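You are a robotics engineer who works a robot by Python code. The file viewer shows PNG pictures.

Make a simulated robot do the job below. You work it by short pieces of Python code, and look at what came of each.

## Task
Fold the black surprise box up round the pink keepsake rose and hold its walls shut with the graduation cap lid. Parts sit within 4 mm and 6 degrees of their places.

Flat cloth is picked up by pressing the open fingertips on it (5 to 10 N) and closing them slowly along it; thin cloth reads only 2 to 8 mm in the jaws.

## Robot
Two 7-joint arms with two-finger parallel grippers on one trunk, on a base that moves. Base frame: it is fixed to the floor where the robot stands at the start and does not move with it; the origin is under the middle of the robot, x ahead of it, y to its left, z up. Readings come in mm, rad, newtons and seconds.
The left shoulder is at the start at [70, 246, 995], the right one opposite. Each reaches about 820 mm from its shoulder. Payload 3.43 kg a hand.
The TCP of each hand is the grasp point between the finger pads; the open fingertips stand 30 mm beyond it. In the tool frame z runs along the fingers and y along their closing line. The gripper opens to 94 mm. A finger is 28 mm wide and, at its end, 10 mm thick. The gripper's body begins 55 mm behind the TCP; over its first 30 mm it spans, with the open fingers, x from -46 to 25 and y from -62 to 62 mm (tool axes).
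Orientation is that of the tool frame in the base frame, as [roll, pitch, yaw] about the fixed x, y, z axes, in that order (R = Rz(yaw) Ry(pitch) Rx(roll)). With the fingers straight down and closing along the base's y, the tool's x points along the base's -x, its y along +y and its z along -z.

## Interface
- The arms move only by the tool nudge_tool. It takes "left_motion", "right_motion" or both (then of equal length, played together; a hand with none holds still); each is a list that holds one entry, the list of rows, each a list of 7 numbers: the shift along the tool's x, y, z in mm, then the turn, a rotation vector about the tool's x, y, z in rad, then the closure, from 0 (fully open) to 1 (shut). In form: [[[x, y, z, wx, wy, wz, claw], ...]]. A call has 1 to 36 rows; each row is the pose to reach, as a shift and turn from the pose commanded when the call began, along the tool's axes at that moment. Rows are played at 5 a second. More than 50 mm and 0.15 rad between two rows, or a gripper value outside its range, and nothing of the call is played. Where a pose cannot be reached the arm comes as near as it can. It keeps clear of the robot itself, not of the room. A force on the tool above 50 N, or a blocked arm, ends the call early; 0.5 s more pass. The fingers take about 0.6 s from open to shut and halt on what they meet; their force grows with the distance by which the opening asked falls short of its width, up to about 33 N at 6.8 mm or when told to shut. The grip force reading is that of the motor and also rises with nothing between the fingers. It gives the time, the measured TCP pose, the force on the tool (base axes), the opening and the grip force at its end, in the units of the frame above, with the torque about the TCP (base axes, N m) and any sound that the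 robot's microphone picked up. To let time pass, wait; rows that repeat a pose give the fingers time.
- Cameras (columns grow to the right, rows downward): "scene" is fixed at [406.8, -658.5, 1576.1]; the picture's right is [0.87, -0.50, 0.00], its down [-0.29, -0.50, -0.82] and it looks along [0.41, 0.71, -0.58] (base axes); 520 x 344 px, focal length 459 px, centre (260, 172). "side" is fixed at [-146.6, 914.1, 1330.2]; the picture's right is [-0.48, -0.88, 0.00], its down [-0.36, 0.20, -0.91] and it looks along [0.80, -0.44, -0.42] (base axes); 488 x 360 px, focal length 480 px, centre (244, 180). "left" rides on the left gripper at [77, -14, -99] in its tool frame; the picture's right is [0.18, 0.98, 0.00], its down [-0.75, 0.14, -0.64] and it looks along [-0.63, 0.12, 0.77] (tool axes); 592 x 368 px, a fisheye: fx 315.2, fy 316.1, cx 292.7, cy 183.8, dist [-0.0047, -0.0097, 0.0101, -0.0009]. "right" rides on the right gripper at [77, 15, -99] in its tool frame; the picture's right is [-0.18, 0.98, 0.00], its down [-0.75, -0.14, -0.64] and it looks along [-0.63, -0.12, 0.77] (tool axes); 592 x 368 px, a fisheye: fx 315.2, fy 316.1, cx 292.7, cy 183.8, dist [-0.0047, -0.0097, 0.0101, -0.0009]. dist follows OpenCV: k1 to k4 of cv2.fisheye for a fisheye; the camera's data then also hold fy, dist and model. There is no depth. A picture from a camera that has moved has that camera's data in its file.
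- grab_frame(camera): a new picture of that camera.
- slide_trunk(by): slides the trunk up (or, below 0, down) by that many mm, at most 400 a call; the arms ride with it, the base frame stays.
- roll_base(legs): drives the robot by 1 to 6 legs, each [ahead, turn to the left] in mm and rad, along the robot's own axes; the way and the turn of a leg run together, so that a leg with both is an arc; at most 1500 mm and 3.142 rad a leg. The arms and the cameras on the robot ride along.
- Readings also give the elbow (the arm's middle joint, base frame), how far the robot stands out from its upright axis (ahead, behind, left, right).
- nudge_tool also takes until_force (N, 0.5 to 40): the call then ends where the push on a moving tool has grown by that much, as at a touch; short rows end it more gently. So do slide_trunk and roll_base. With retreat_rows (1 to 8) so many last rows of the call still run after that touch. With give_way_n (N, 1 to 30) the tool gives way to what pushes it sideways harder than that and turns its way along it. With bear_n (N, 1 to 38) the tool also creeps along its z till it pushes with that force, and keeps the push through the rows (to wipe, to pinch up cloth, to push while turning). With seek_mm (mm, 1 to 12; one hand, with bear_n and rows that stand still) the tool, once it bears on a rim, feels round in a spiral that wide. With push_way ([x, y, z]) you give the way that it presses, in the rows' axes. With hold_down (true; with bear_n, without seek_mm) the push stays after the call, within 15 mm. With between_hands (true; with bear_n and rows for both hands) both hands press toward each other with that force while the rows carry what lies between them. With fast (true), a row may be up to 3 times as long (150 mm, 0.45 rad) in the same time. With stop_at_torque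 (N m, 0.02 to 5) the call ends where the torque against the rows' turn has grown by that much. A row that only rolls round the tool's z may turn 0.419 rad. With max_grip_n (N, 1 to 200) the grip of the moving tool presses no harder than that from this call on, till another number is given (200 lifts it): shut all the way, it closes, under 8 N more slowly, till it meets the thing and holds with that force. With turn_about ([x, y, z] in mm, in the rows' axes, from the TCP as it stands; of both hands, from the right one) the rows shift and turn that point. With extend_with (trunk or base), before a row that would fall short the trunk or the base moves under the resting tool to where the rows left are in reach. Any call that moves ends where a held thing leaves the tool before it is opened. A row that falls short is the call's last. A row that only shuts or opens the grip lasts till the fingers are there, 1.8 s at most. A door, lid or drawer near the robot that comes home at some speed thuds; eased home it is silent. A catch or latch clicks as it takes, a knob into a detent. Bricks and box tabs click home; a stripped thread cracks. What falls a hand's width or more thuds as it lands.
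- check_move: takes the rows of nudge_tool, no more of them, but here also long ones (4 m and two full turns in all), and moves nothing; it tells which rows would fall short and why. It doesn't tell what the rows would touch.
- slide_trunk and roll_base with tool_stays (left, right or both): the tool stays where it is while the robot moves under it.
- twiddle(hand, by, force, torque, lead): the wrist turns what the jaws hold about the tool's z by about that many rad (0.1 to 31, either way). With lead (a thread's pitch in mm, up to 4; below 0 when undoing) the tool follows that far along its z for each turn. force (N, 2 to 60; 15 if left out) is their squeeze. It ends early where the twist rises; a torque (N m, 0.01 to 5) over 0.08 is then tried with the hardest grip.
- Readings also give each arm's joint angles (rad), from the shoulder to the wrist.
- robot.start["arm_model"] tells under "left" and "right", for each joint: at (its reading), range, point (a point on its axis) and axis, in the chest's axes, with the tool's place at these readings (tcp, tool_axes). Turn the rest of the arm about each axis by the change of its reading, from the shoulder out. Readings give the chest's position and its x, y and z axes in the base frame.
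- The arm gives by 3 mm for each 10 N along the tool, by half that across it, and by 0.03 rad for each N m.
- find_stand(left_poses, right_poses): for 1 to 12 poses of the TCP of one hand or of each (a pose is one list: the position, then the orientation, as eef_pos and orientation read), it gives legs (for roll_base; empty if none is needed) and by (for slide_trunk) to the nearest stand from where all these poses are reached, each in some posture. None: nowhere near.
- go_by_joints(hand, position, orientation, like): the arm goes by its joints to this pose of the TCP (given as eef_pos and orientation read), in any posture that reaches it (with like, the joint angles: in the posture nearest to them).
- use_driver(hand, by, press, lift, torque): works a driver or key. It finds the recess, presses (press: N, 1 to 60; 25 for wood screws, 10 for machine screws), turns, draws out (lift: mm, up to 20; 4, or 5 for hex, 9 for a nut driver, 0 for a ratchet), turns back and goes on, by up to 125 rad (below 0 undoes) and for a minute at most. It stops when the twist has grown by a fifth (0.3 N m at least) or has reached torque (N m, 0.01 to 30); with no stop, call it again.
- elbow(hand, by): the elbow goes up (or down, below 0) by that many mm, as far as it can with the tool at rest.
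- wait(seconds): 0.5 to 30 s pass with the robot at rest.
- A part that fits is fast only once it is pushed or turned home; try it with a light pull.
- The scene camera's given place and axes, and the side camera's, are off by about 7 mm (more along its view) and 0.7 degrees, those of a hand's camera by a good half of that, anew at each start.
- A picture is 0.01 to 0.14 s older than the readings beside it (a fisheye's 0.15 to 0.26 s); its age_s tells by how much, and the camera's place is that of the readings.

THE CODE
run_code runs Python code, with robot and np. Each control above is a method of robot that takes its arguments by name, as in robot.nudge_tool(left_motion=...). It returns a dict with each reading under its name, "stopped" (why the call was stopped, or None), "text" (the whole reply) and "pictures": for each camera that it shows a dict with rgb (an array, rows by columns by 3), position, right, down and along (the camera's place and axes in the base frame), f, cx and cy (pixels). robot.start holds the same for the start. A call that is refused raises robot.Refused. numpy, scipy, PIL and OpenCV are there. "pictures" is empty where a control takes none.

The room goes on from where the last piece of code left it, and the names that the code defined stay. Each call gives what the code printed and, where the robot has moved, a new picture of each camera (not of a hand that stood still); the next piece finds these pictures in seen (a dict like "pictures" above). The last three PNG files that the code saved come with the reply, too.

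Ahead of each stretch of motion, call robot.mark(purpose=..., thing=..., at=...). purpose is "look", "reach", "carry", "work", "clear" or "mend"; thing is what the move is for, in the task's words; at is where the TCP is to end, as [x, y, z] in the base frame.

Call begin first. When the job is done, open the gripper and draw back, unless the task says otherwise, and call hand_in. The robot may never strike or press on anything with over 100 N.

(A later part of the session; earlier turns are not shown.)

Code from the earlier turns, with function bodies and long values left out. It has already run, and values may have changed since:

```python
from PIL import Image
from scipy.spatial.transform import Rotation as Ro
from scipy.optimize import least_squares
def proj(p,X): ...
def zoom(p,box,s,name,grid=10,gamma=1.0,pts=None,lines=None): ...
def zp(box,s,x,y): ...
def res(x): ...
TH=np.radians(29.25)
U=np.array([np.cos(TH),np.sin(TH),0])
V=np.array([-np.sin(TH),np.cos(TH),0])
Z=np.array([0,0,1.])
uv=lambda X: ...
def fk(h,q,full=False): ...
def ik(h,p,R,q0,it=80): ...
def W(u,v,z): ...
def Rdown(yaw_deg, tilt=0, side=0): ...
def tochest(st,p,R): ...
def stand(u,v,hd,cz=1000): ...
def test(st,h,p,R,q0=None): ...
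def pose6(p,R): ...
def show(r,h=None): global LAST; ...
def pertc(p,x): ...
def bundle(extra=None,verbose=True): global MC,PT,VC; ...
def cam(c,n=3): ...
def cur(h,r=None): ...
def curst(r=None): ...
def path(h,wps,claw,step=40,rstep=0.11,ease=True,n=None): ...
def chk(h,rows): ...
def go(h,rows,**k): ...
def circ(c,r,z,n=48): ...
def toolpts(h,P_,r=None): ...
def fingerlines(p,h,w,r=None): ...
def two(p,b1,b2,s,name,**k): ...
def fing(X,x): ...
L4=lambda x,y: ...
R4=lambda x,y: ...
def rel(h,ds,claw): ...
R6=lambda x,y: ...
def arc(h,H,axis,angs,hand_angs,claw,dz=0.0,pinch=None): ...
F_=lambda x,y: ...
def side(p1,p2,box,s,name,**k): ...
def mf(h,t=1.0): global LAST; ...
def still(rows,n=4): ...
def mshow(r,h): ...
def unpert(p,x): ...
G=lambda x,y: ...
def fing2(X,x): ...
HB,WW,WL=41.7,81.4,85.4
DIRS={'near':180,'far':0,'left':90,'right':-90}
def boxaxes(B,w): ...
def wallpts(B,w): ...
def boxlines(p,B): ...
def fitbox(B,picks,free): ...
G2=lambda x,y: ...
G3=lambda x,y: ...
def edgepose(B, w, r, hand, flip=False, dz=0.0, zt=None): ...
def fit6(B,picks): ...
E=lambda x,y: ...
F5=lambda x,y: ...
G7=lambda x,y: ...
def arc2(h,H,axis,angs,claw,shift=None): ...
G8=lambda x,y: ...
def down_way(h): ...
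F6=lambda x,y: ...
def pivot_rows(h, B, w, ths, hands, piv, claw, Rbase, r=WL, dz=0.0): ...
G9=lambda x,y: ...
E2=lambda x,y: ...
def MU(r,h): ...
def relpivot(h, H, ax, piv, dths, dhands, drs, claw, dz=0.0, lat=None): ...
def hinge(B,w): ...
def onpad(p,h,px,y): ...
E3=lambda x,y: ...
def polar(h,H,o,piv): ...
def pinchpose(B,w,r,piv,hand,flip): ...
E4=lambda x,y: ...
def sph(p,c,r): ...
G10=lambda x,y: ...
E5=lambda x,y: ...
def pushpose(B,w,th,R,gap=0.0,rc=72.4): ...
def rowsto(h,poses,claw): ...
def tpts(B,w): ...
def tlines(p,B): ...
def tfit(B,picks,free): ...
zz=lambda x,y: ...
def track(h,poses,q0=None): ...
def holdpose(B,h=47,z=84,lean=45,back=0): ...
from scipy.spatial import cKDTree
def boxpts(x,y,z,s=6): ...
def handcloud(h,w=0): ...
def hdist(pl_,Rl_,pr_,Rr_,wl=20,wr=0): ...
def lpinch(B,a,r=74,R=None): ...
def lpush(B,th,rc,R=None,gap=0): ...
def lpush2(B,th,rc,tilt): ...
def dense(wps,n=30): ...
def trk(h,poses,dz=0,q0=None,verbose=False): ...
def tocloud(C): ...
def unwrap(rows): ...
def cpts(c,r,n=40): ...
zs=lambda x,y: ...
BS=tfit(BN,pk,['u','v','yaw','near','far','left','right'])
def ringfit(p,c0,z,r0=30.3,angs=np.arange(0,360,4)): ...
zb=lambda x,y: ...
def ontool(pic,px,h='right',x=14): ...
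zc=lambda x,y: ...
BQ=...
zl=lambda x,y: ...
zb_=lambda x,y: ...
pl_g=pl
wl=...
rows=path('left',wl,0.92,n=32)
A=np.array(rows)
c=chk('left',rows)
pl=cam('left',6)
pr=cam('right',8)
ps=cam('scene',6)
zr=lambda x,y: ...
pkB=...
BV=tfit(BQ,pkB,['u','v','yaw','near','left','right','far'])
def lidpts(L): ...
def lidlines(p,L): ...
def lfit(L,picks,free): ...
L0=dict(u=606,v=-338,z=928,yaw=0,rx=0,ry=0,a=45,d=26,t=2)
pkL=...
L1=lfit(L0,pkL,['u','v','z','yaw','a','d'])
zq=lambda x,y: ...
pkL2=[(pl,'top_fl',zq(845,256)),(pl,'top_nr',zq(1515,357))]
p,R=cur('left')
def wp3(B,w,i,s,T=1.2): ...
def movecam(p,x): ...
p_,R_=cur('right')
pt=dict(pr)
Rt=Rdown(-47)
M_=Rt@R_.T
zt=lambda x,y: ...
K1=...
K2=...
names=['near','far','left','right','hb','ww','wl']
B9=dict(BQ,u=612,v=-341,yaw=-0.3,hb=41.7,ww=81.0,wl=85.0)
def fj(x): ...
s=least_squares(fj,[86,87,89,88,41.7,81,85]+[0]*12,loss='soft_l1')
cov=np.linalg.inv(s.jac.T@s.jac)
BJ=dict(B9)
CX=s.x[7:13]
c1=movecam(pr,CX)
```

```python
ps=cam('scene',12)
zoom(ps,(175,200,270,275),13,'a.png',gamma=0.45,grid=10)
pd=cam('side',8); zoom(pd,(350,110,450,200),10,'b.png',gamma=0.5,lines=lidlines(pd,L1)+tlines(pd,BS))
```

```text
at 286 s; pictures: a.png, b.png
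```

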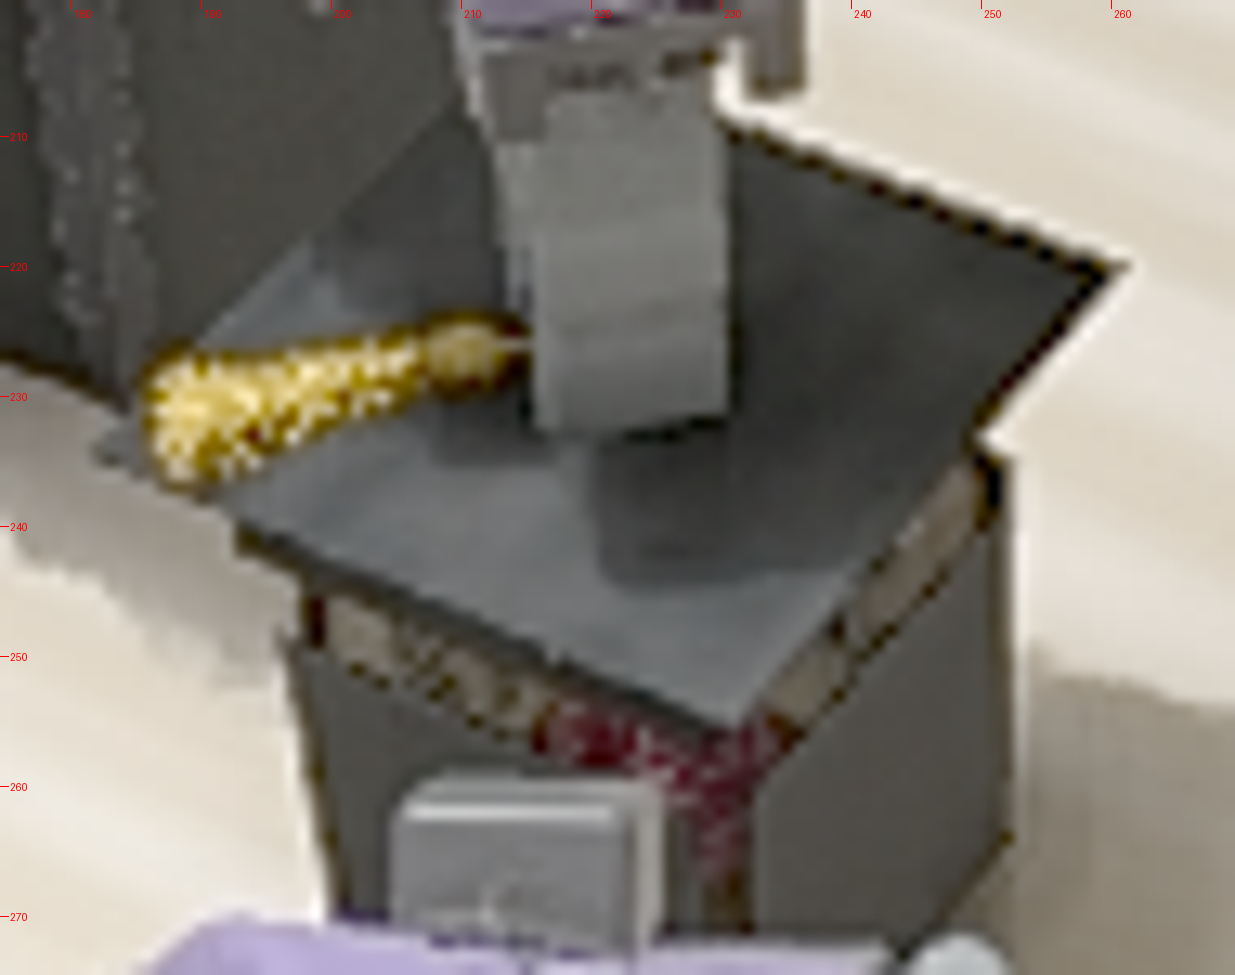

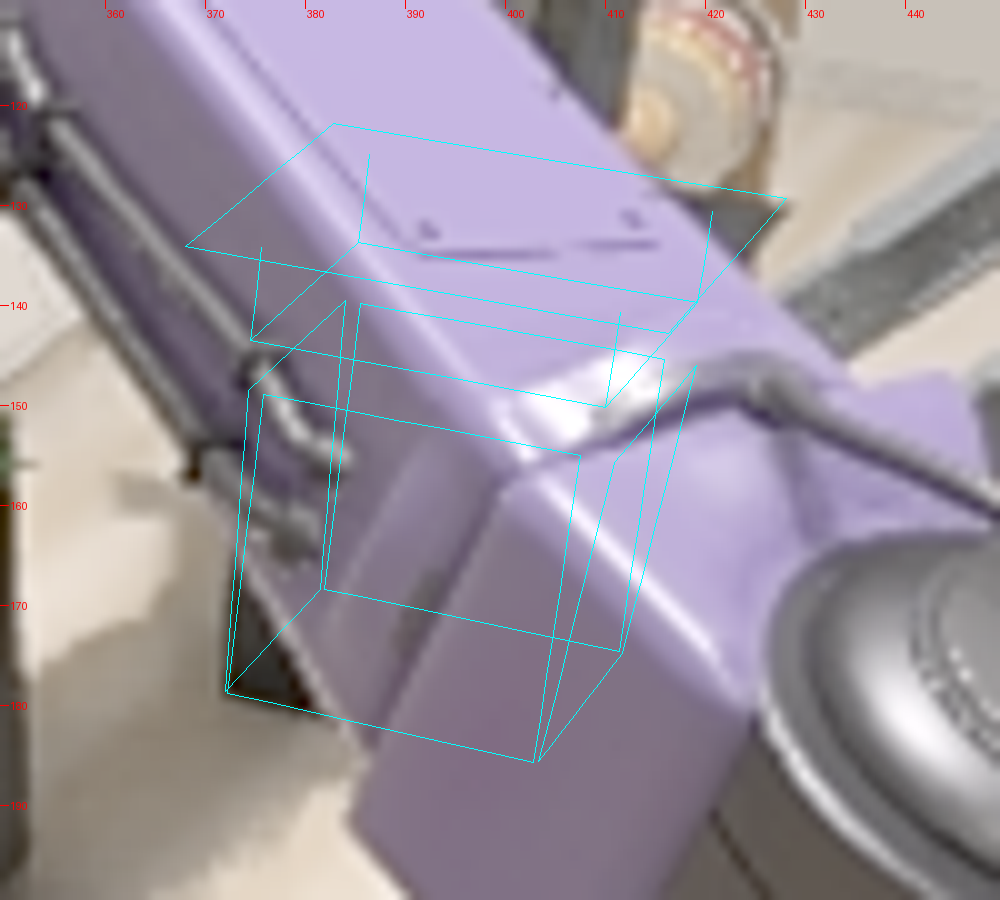

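```python
zS=lambda x,y: zp((175,200,270,275),13,x,y); zD=lambda x,y: zp((350,110,450,200),10,x,y)
KS=[('near',1,1,zS(280,638)),('far',1,1,zS(1012,460)),('right',3,1,zS(1013,845)),('left',2,1,zS(298,590)),('right',1,1,zS(757,785))]
LS=[('top_fr',zS(1132,264)),('top_nl',zS(88,455)),('top_nr',zS(735,714)),('sb_nl',zS(235,548))]
KD=[('left',0,1,zD(226,694))]; LD=[('top_nr',zD(791,207))]
def fj2(x):
    b=dict(B9); b.update(zip(names,x[:7])); c1=movecam(pr,x[7:13]); c2=movecam(pt,x[13:19]); c3=movecam(ps,np.r_[x[19:22],0,0,0]); c4=movecam(pd,np.r_[x[22:25],0,0,0])
    l=dict(L1); l.update(zip(['u','v','z','yaw','a','d'],x[25:31])); P=lidpts(l); c=W(l['u'],l['v'],l['z'])
    for k in P:
        if k.startswith('top'): P[k]=c+(P[k]-c)*x[31]/60
    r=[(proj(c1,wp3(b,w,i,s))[0]-px)/0.6 for w,i,s,px in K1]+[(proj(c2,wp3(b,w,i,s))[0]-px)/0.6 for w,i,s,px in K2]
    r+=[(proj(c3,wp3(b,w,i,s))[0]-px)/0.5 for w,i,s,px in KS]+[(proj(c4,wp3(b,w,i,s))[0]-px)/0.4 for w,i,s,px in KD]
    r+=[(proj(c1,P[k])[0]-px)/0.6 for _,k,px in pkL]+[(proj(c3,P[k])[0]-px)/0.5 for k,px in LS]+[(proj(c4,P[k])[0]-px)/0.4 for k,px in LD]
    return np.r_[np.concatenate(r),(x[4]-41.7)/0.3,(x[5]-81)/1,(x[6]-85.2)/1,x[7:10]/5,x[10:13]/0.7,x[13:16]/3,x[16:19]/0.7,x[19:25]/3,(x[31]-60)/1]
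s=least_squares(fj2,list(s.x[:19])+[0]*6+[610,-338,928,0,45,27,60],loss='soft_l1'); sd=np.sqrt(np.diag(np.linalg.inv(s.jac.T@s.jac)))
print(dict(zip(names,[float(v) for v in s.x[:7].round(2)]))); print('lid',s.x[25:].round(2),'sd',sd[25:].round(2)); print(s.x[7:25].round(1)); print(np.abs(s.fun).max(), s.fun.std())
BJ=dict(B9); BJ.update(zip(names,[float(v) for v in s.x[:7]])); CX=s.x[7:13]; LJ=dict(L1); LJ.update(zip(['u','v','z','yaw','a','d'],[float(v) for v in s.x[25:31]]))
for w in DIRS:
    X=uv((wp3(BJ,w,1,1)+wp3(BJ,w,2,1))/2); print(w,'top outer',(X-[612,-341,0]).round(1).tolist())
```

```text
{'near': 85.89, 'far': 86.62, 'left': 88.85, 'right': 88.48, 'hb': 41.83, 'ww': 80.37, 'wl': 84.5}
lid [ 6.0829e+02 -3.3878e+02  9.2756e+02  3.5000e-01  4.4650e+01  2.6840e+01
  5.9490e+01] sd [0.98 0.6  0.68 0.31 0.35 0.4  0.43]
[ 1.6 -3.4 -0.3 -0.4 -0.2  0.2 -0.3 -2.6  0.2  0.4 -0.1  0.2 -0.6 -0.9
 -1.2 -1.5 -1.2  1. ]
2.1690017382405813 0.6959004027318445
near top outer [-48.5, 0.3, 883.8]
far top outer [47.4, -0.2, 883.9]
left top outer [0.2, 44.1, 884.1]
right top outer [-0.2, -44.7, 884.1]
at 286 s; pictures: none, as the robot has not moved
```

```python
AI=43.3; ZW=884.0; BYAW=-0.3
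def lidR(al,be,yaw=BYAW): return Ro.from_rotvec(Z*(TH+np.radians(yaw))).as_matrix()@Ro.from_euler('xy',np.radians([be,-al])).as_matrix()
pH,RH=cur('left'); Rl0=lidR(0,0,LJ['yaw']); cl0=W(LJ['u'],LJ['v'],LJ['z'])
T_R=Rl0.T@RH; T_p=Rl0.T@(pH-cl0); print('hand in lid',T_p.round(1))
def lpose(ku,kv,kz,al,be):
    R=lidR(al,be); K=W(612,-341,ZW)+lidR(0,0)@[ku,kv,kz]; c=K-R@[-AI,-AI,-LJ['d']]
    return c+R@T_p,R@T_R
def lidstate():
    p,R=cur('left'); Rl=R@T_R.T; c=p-Rl@T_p; e=Ro.from_matrix(lidR(0,0,0).T@Rl).as_euler('xyz',degrees=True); X=uv(c)
    return dict(LJ,u=X[0],v=X[1],z=X[2],rx=e[0],ry=e[1],yaw=e[2])
S1=[(-50,-45,11,4,4.5),(-53,-49,2,8,9),(-53.5,-49.5,-5,9,10),(-52,-49.5,-10,9,10),(-44,-49.5,-10,9,10),(-34,-49.5,-10,9,10)]
S2=[(-34,-49.5,-10,4.5,10),(-34.5,-49.5,-10,0,10),(-42.8,-49,-10,0,10),(-43,-44,-10,0,10),(-43,-38,-10,0,10)]
S3=[(-43,-38,-10,0,5),(-43,-38.5,-10,0,0),(-43.3,-43.3,-14,0,0),(-43.3,-43.3,-21,0,0)]
P=[lpose(*s) for s in S1+S2+S3]
CR=handcloud('right',94)@cur('right')[1].T+cur('right')[0]; tr=cKDTree(CR)
for s_,(p,R) in zip(S1+S2+S3,P):
    Rl=R@T_R.T; c=p-Rl@T_p; Lc=boxpts((-60,60),(-60,60),(-2,0))@Rl.T+c
    print(s_,np.round(uv(p),1),'lid-right hand',tr.query(Lc)[0].min().round(),'hands',hdist(p,R,*cur('right'),wl=17,wr=94)[0])
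c=chk('left',rowsto('left',P,0.92))
```

```text
hand in lid [-2.   0.4 30.7]
(-50, -45, 11, 4, 4.5) [ 598.9 -346.9  958.6] lid-right hand 21.0 hands 61.2
(-53, -49, 2, 8, 9) [ 590.9 -355.7  954.8] lid-right hand 8.0 hands 42.2
(-53.5, -49.5, -5, 9, 10) [ 589.1 -357.3  949. ] lid-right hand 3.0 hands 35.3
(-52, -49.5, -10, 9, 10) [ 590.6 -357.3  944. ] lid-right hand 2.0 hands 34.3
(-44, -49.5, -10, 9, 10) [ 598.6 -357.4  944. ] lid-right hand 3.0 hands 40.9
(-34, -49.5, -10, 9, 10) [ 608.6 -357.4  944. ] lid-right hand 11.0 hands 49.4
(-34, -49.5, -10, 4.5, 10) [ 614.  -357.5  941.3] lid-right hand 12.0 hands 57.5
(-34.5, -49.5, -10, 0, 10) [ 618.7 -357.5  938.3] lid-right hand 14.0 hands 64.6
(-42.8, -49, -10, 0, 10) [ 610.4 -356.9  938.3] lid-right hand 8.0 hands 57.8
(-43, -44, -10, 0, 10) [ 610.2 -351.9  938.3] lid-right hand 9.0 hands 59.8
(-43, -38, -10, 0, 10) [ 610.3 -345.9  938.3] lid-right hand 12.0 hands 62.6
(-43, -38, -10, 0, 5) [ 610.3 -340.5  935.2] lid-right hand 13.0 hands 63.3
(-43, -38.5, -10, 0, 0) [ 610.3 -335.8  931.6] lid-right hand 15.0 hands 63.6
(-43.3, -43.3, -14, 0, 0) [ 610.  -340.6  927.6] lid-right hand 11.0 hands 60.6
(-43.3, -43.3, -21, 0, 0) [ 610.  -340.6  920.6] lid-right hand 10.0 hands 60.3
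15 rows; every row is in reach
at 286 s; pictures: scene, side
```

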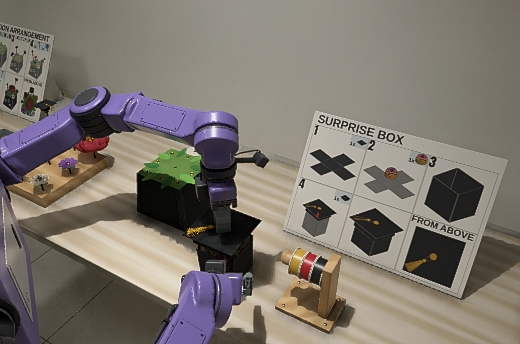

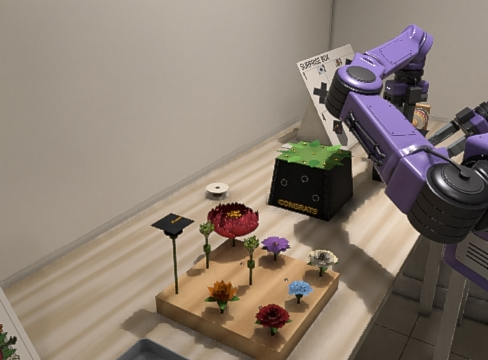

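```python
hc=handcloud('right',94); hc=hc[~((hc[:,2]>-54)&(np.abs(hc[:,1])<44))]
CR=hc@cur('right')[1].T+cur('right')[0]; tr=cKDTree(CR)
print([float(tr.query(boxpts((-60,60),(-60,60),(-2,0))@(R@T_R.T).T+p-(R@T_R.T)@T_p)[0].min().round()) for p,R in P])
```

```text
[32.0, 22.0, 18.0, 16.0, 16.0, 16.0, 17.0, 17.0, 17.0, 22.0, 28.0, 30.0, 32.0, 26.0, 26.0]
at 286 s; pictures: none, as the robot has not moved
```

```python
def look(name='b.png'):
    global pr,c1
    pr=cam('right',6); c1=movecam(pr,CX); Ls=lidstate(); print({k:round(float(v),1) for k,v in Ls.items()})
    zoom(pr,(190,20,450,240),5,'t.png',gamma=0.45,grid=0); a=Image.open('t.png').rotate(180)
    zoom(pr,(190,20,450,240),5,'t.png',gamma=0.45,grid=0,lines=lidlines(c1,Ls)+[proj(c1,np.linspace(wp3(BJ,w,i,1),wp3(BJ,w,(i+1)%4,1),6)) for w in DIRS for i in range(4)]); b=Image.open('t.png').rotate(180)
    import os; os.remove('t.png'); a.save('a.png'); b.save('b.png')
robot.mark(purpose='work',thing='graduation cap lid',at=[float(x) for x in P[-1][0]])
r=go('left',still(rowsto('left',[lpose(*s) for s in S1],0.92),2),until_force=3)
look()
```

```text
t 288.9 stopped None
left uvz [ 610.  -358.   942.8] F [-0.2, -1.0, -0.6] M [-0.01, -0.02, 0.0] w 16.5 gf 24.1 q [2.0, -0.19, 1.326, 0.902, 1.159, 2.224, 0.031]
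{'u': 616.8, 'v': -353.1, 'z': 913.1, 'yaw': -0.4, 'rx': 10.2, 'ry': -8.9, 'a': 44.7, 'd': 26.8, 't': 2.0}
at 289 s; pictures: scene, left, side, a.png, b.png
```

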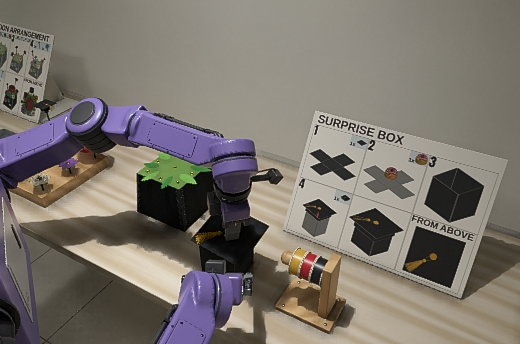

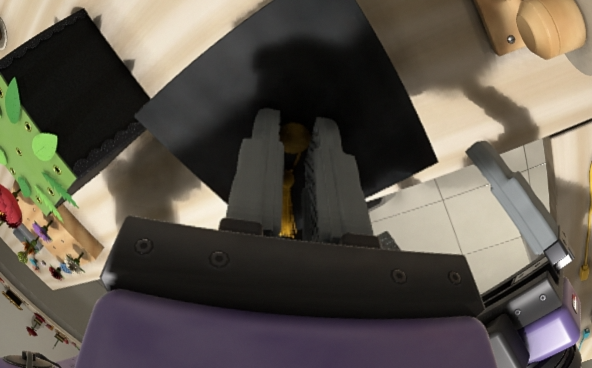

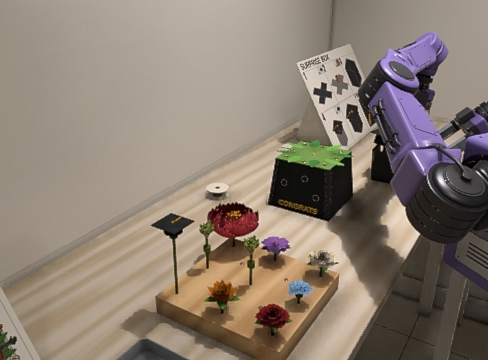

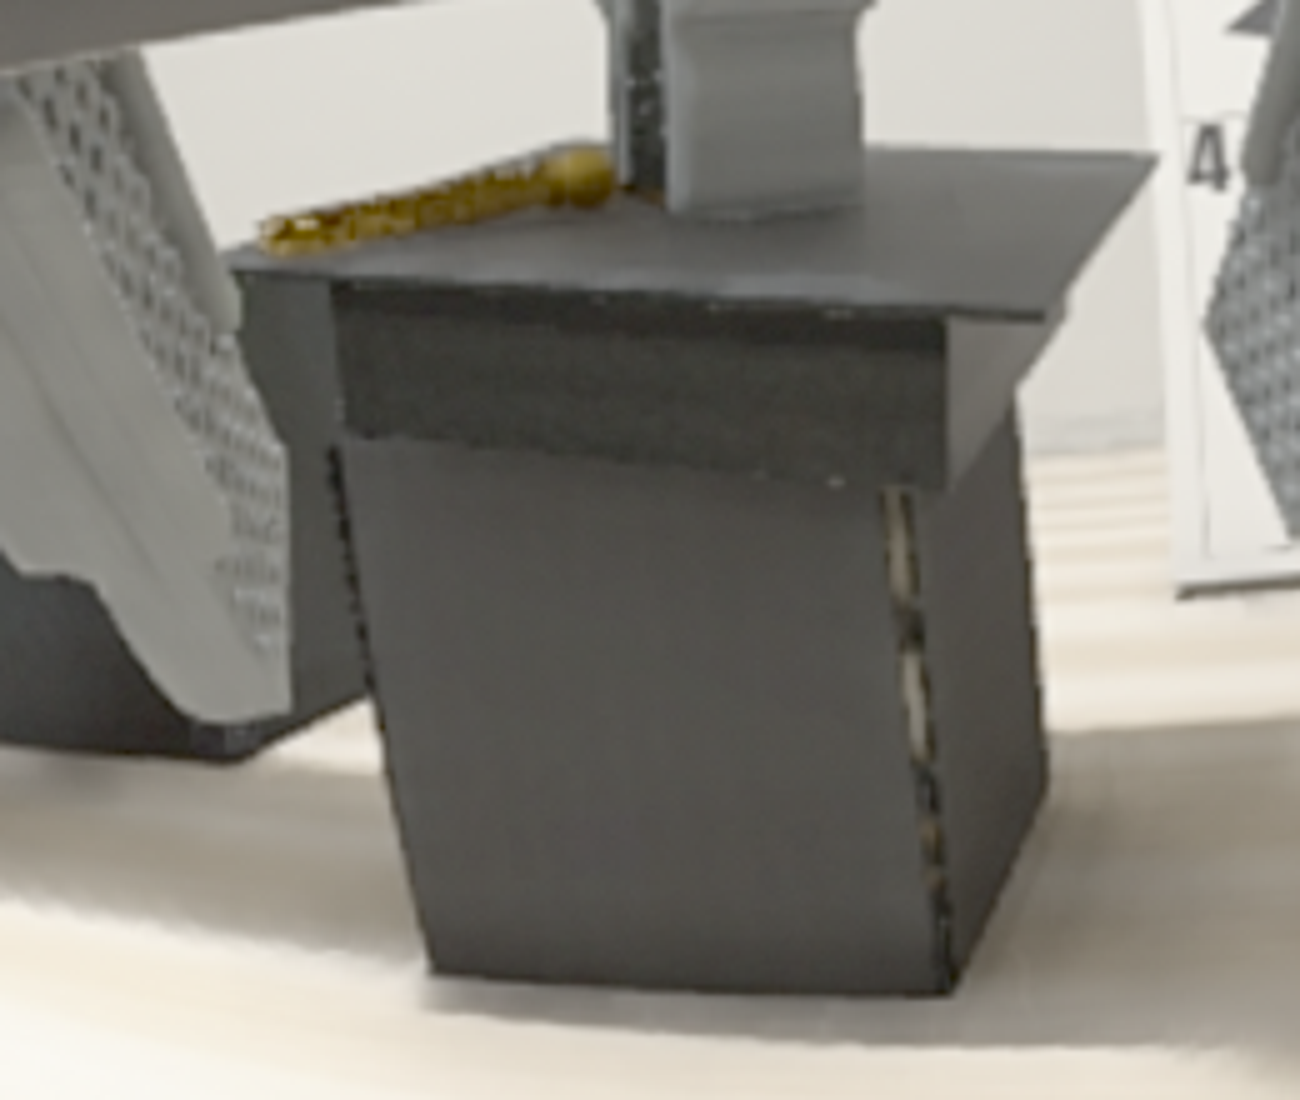

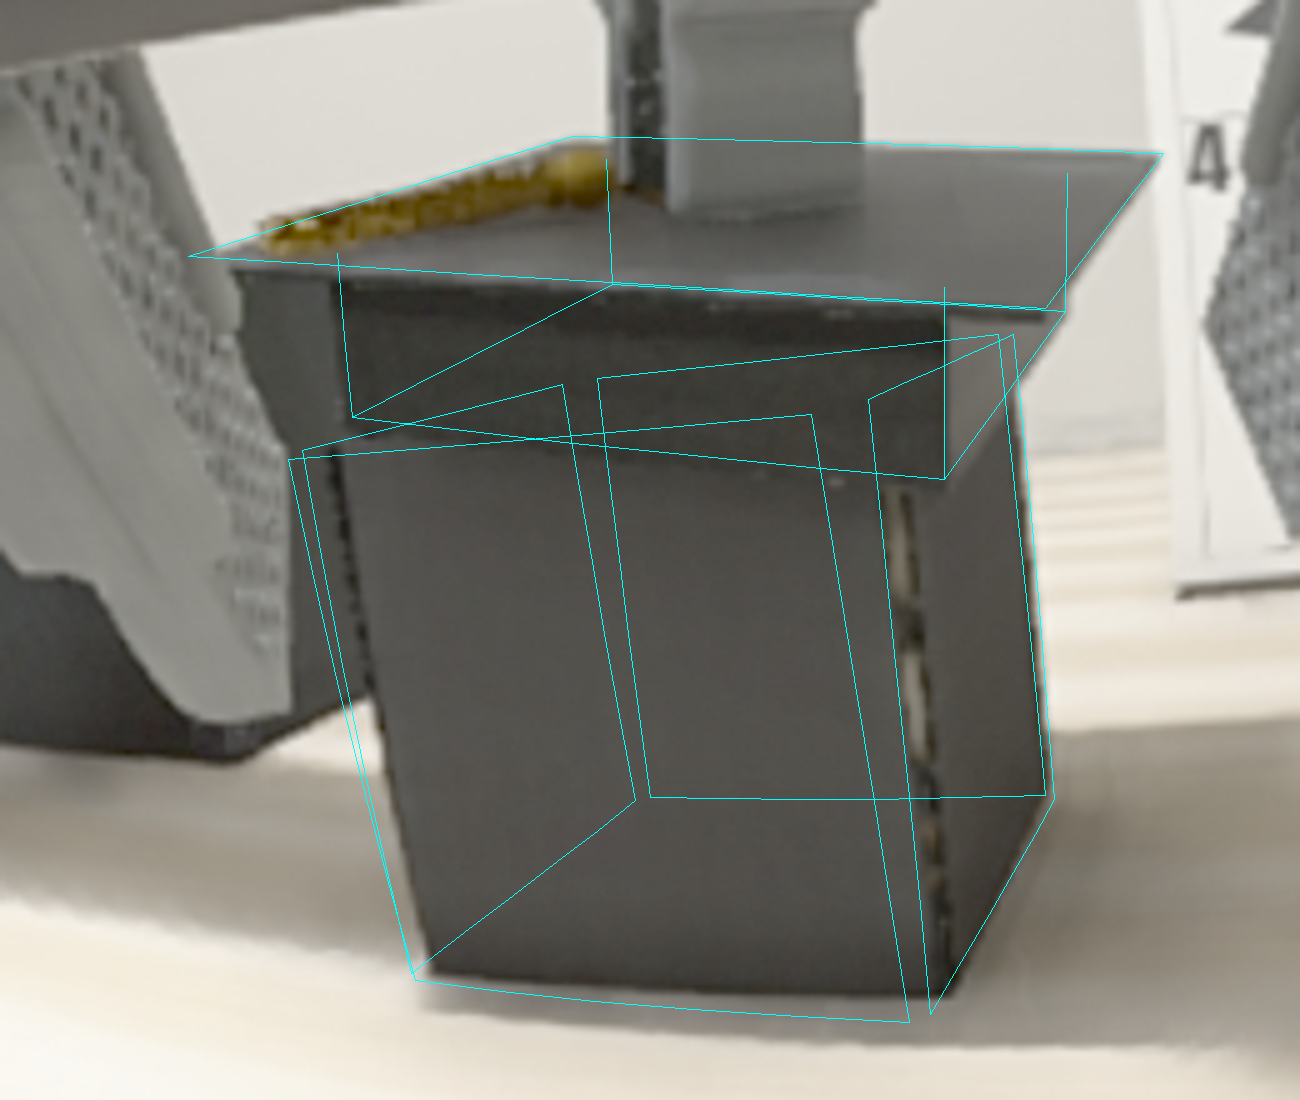

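```python
zu=lambda x,y: zp((190,20,450,240),5,1300-x,1100-y)
def segdist(c,A,Bp,px):
    Q=proj(c,np.linspace(A,Bp,30)); d=np.diff(Q,axis=0); i=np.argmin(np.linalg.norm((Q[1:]+Q[:-1])/2-px,axis=1)); n=np.array([-d[i,1],d[i,0]])/np.linalg.norm(d[i]); return (np.array(px)-Q[i])@n
def bfit(B,c,pts,lins,free,pri={}):
    def f(x):
        b=dict(B); b.update(zip(free,x))
        r=[proj(c,wp3(b,w,i,s))[0]-px for w,i,s,px in pts]+[[segdist(c,wp3(b,w,i,s),wp3(b,w,j,s),px)] for w,i,j,s,px in lins]+[[(b[k]-B[k])/sd*0.6] for k,sd in pri.items()]
        return np.concatenate(r)
    s=least_squares(f,[B[k] for k in free],loss='soft_l1'); b=dict(B); b.update(zip(free,[round(float(x),2) for x in s.x])); print({k:b[k] for k in ['u','v','yaw','near','far','left','right']},s.fun.round(1)); return b
pts=[('right',0,0,zu(953,992)),('near',0,1,zu(432,971)),('right',3,1,zu(1049,790))]
lins=[('near',2,3,1,zu(879,490)),('near',2,3,1,zu(921,860)),('right',0,1,-1,zu(908,490)),('right',2,3,1,zu(1016,400)),('left',2,3,1,zu(328,450))]
B5=bfit(BJ,c1,pts,lins,['u','v','yaw','near','right','left'],dict(right=2,left=2))
pkl=[(c1,'sb_nr',zu(946,492)),(c1,'sb_nl',zu(345,433)),(c1,'top_fr',zu(1161,154)),(c1,'top_nr',zu(1050,311)),(c1,'top_fl',zu(574,141))]
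Ls=lidstate(); L5=lfit(Ls,pkl,['u','v','z','yaw','rx','ry']); L5b=lfit(Ls,pkl,['u','v','z'])
def over(B,L,name='b.png'):
    zoom(pr,(190,20,450,240),5,'t.png',gamma=0.4,grid=0,lines=lidlines(c1,L)+[proj(c1,np.linspace(wp3(B,w,i,1),wp3(B,w,(i+1)%4,1),6)) for w in DIRS for i in range(4)]); Image.open('t.png').rotate(180).save(name)
    import os; os.remove('t.png')
over(B5,L5b)
ps=cam('scene',10); zoom(ps,(175,200,280,290),11,'a.png',gamma=0.45,grid=10,lines=tlines(ps,BS))
```

```text
{'u': 616.48, 'v': -340.57, 'yaw': 2.91, 'near': 92.46, 'far': 86.6166690252597, 'left': 89.72, 'right': 87.79} [ 0.1  0.1 -0.3 -0.9  0.3  0.6 -0.   0.2  0.4  0.5 -0.  -0.2  0.3]
{'u': 613.15, 'v': -353.96, 'z': 912.13, 'yaw': -0.39, 'rx': 9.53, 'ry': -9.0, 'a': 44.65143752013904, 'd': 26.836442454122842, 't': 2} res [-0.2  0.6 -0.2  0.3 -1.   0.1  0.3 -0.6  1.3 -0.5]
{'u': 613.63, 'v': -354.05, 'z': 912.31, 'yaw': np.float64(-0.4357592489737348), 'rx': np.float64(10.174185393344297), 'ry': np.float64(-8.91301842900523), 'a': 44.65143752013904, 'd': 26.836442454122842, 't': 2} res [ 0.1  0.4 -0.2  1.5 -1.2 -0.6  0.1 -1.2  0.9  0.3]
at 289 s; pictures: b.png, a.png
```

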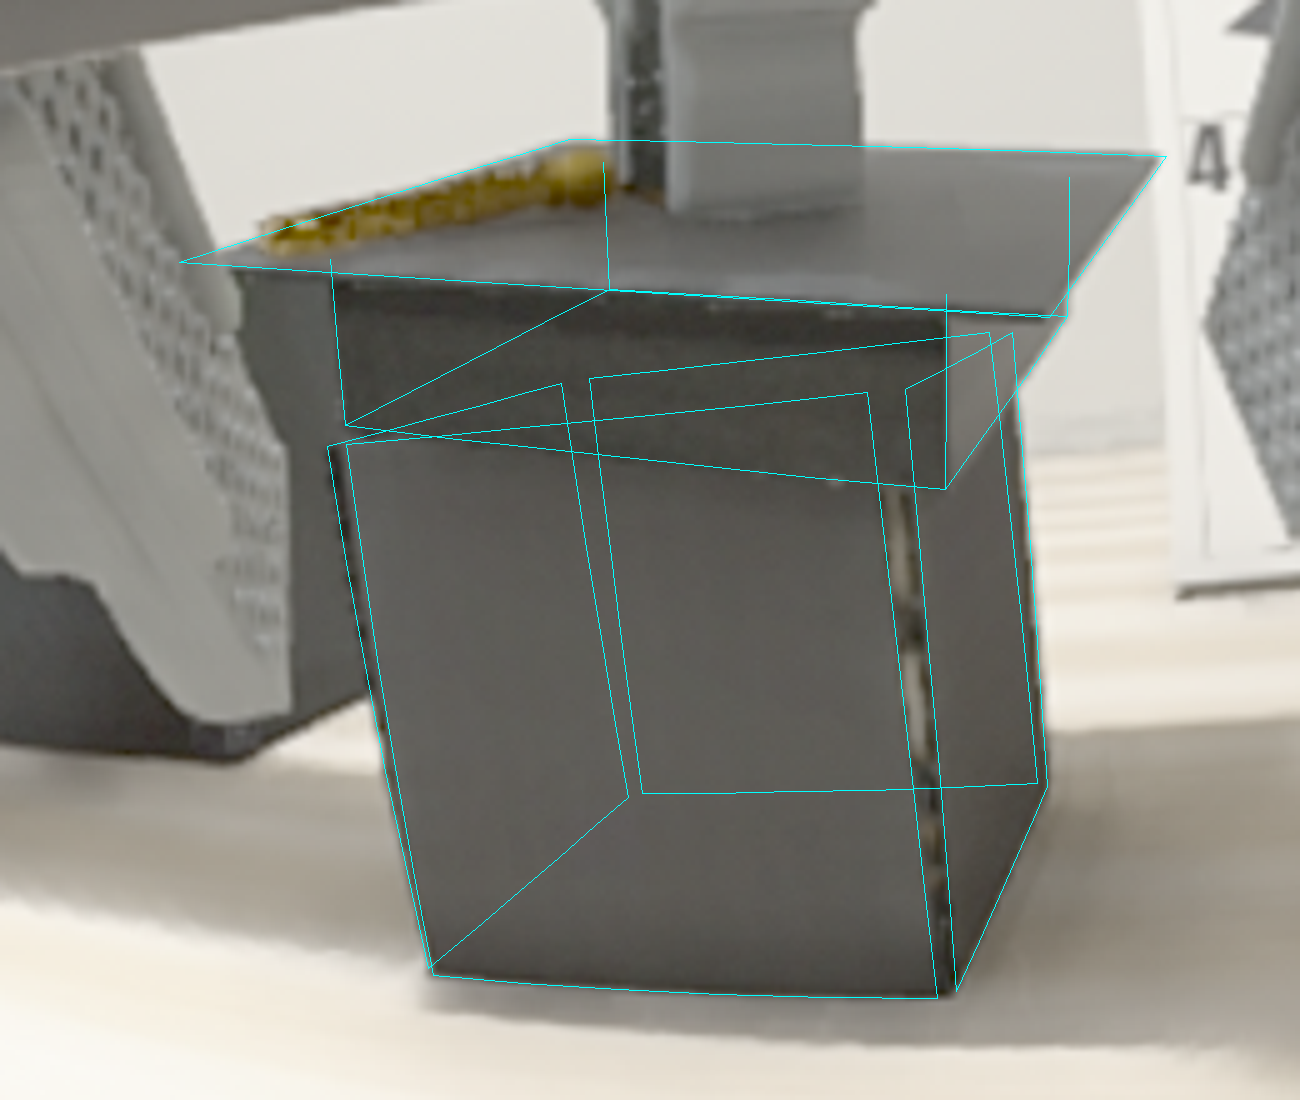

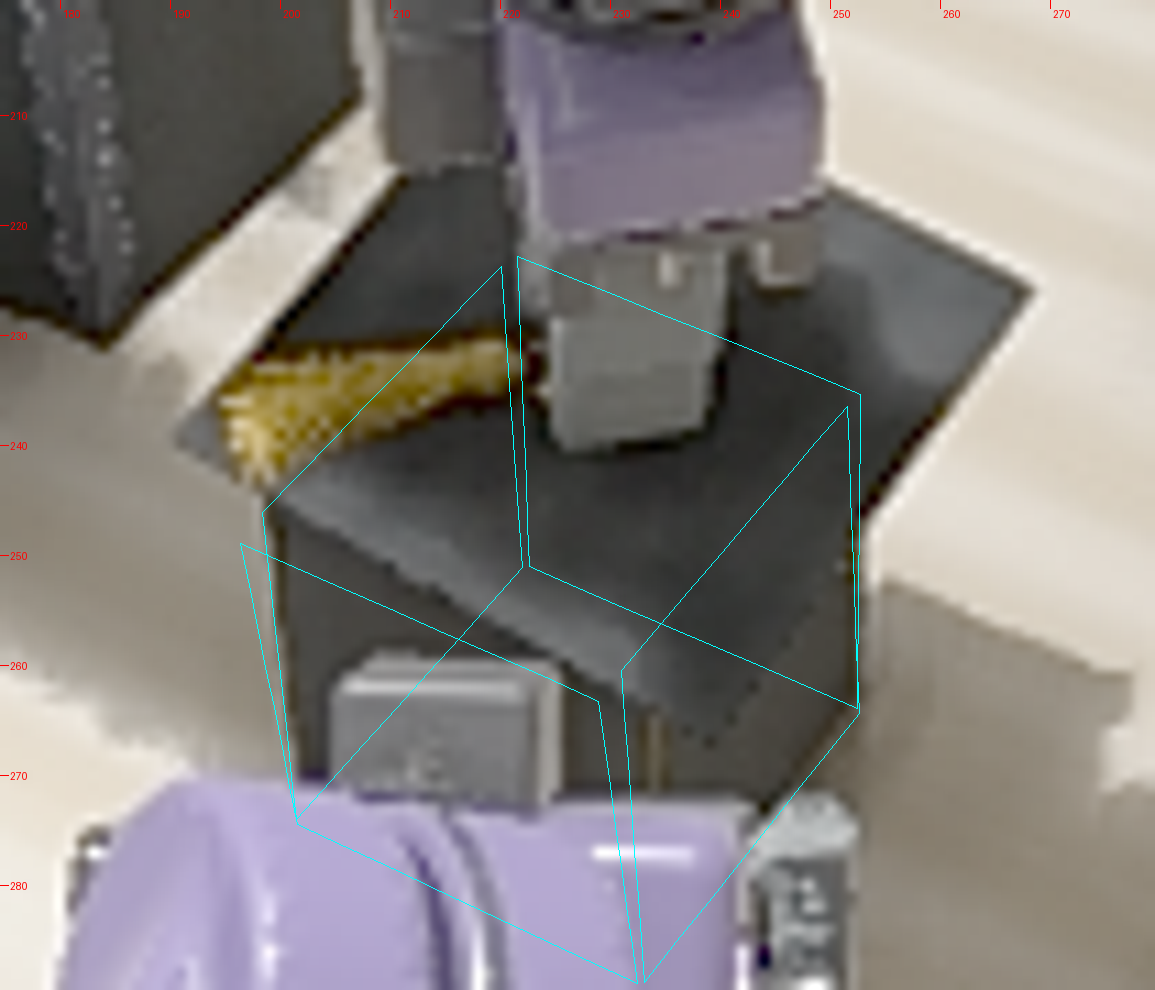

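```python
def lp2(B,sx,ku,kv,kz,al,be,psi):
    R=lidR(al,be,psi); K=W(B['u'],B['v'],ZW)+lidR(0,0,B['yaw'])@[ku,kv,kz]; c=K-R@[sx*AI,-AI,-LJ['d']]
    return c+R@T_p,R@T_R
def corners(B):
    p,R=cur('left'); Rl=R@T_R.T; c=p-Rl@T_p
    for nm,(sx,sy) in dict(nr=(-1,-1),fr=(1,-1),fl=(1,1),nl=(-1,1)).items():
        print(nm,(lidR(0,0,B['yaw']).T@(c+Rl@[sx*AI,sy*AI,-LJ['d']]-W(B['u'],B['v'],ZW))).round(1),end='  ')
    print()
corners(B5)
S=[(-1,-47,-49,-8,9,10,1.0),(-1,-49,-49.5,3,6,10,2),(1,46,-50,5,0,10,3),(1,53,-50,2,-6,10,3.5),(1,53.5,-50,-5,-9,10,3.5),(1,52,-50,-10,-9,10,3.5),(1,42,-50,-10,-9,10,3.2),(1,31.5,-49.5,-10,-9,10,3)]
P=[lp2(B5,*s) for s in S]
print([np.round(uv(p),1).tolist() for p,R in P])
print([float(tr.query(boxpts((-60,60),(-60,60),(-2,0))@(R@T_R.T).T+p-(R@T_R.T)@T_p)[0].min().round()) for p,R in P])
rows=rowsto('left',P,0.92); c=chk('left',rows)
```

```text
nr [-40.  -48.1 -11.2]  fr [ 45.4 -53.1   2.2]  fl [48.  32.1 17.3]  nl [-37.4  37.1   3.9]  
[[602.2, -358.3, 946.0], [603.2, -358.3, 955.3], [618.0, -357.5, 953.3], [631.7, -357.2, 954.7], [635.8, -356.9, 949.6], [634.3, -357.0, 944.6], [624.5, -357.3, 944.6], [614.1, -357.2, 944.6]]
[14.0, 19.0, 24.0, 35.0, 35.0, 31.0, 25.0, 22.0]
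8 rows; every row is in reach
at 289 s; pictures: scene, side
```

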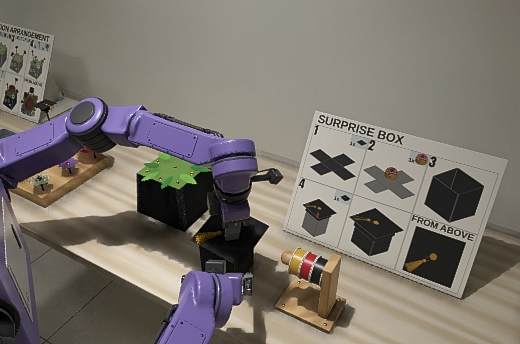

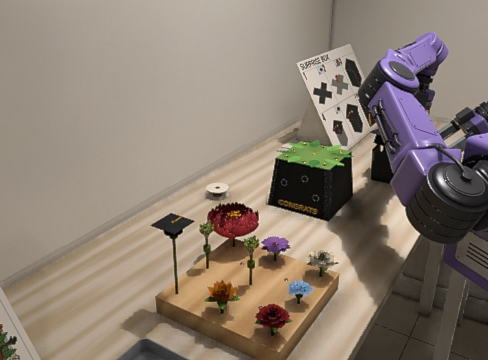

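```python
robot.mark(purpose='mend',thing='graduation cap lid',at=[float(x) for x in P[-1][0]])
r=go('left',still(rows,2),until_force=3)
corners(B5); look()
ps=cam('scene',10); zoom(ps,(175,200,280,290),11,'c.png',gamma=0.45,grid=10,lines=tlines(ps,BS))
```

```text
t 292.7 stopped None
left uvz [ 613.2 -358.1  946.1] F [0.1, 0.3, 0.3] M [-0.01, 0.02, 0.02] w 16.5 gf 23.4 q [1.925, -0.211, 1.349, 0.665, 1.285, 2.351, -0.161]
nr [-55.  -50.5   5.2]  fr [ 30.5 -50.3  -8.5]  fl [32.7 35.   6.3]  nl [-52.8  34.8  20. ]  
{'u': 610.2, 'v': -353.3, 'z': 915.8, 'yaw': 3.0, 'rx': 10.0, 'ry': 9.1, 'a': 44.7, 'd': 26.8, 't': 2.0}
at 293 s; pictures: scene, left, side, a.png, b.png, c.png
```

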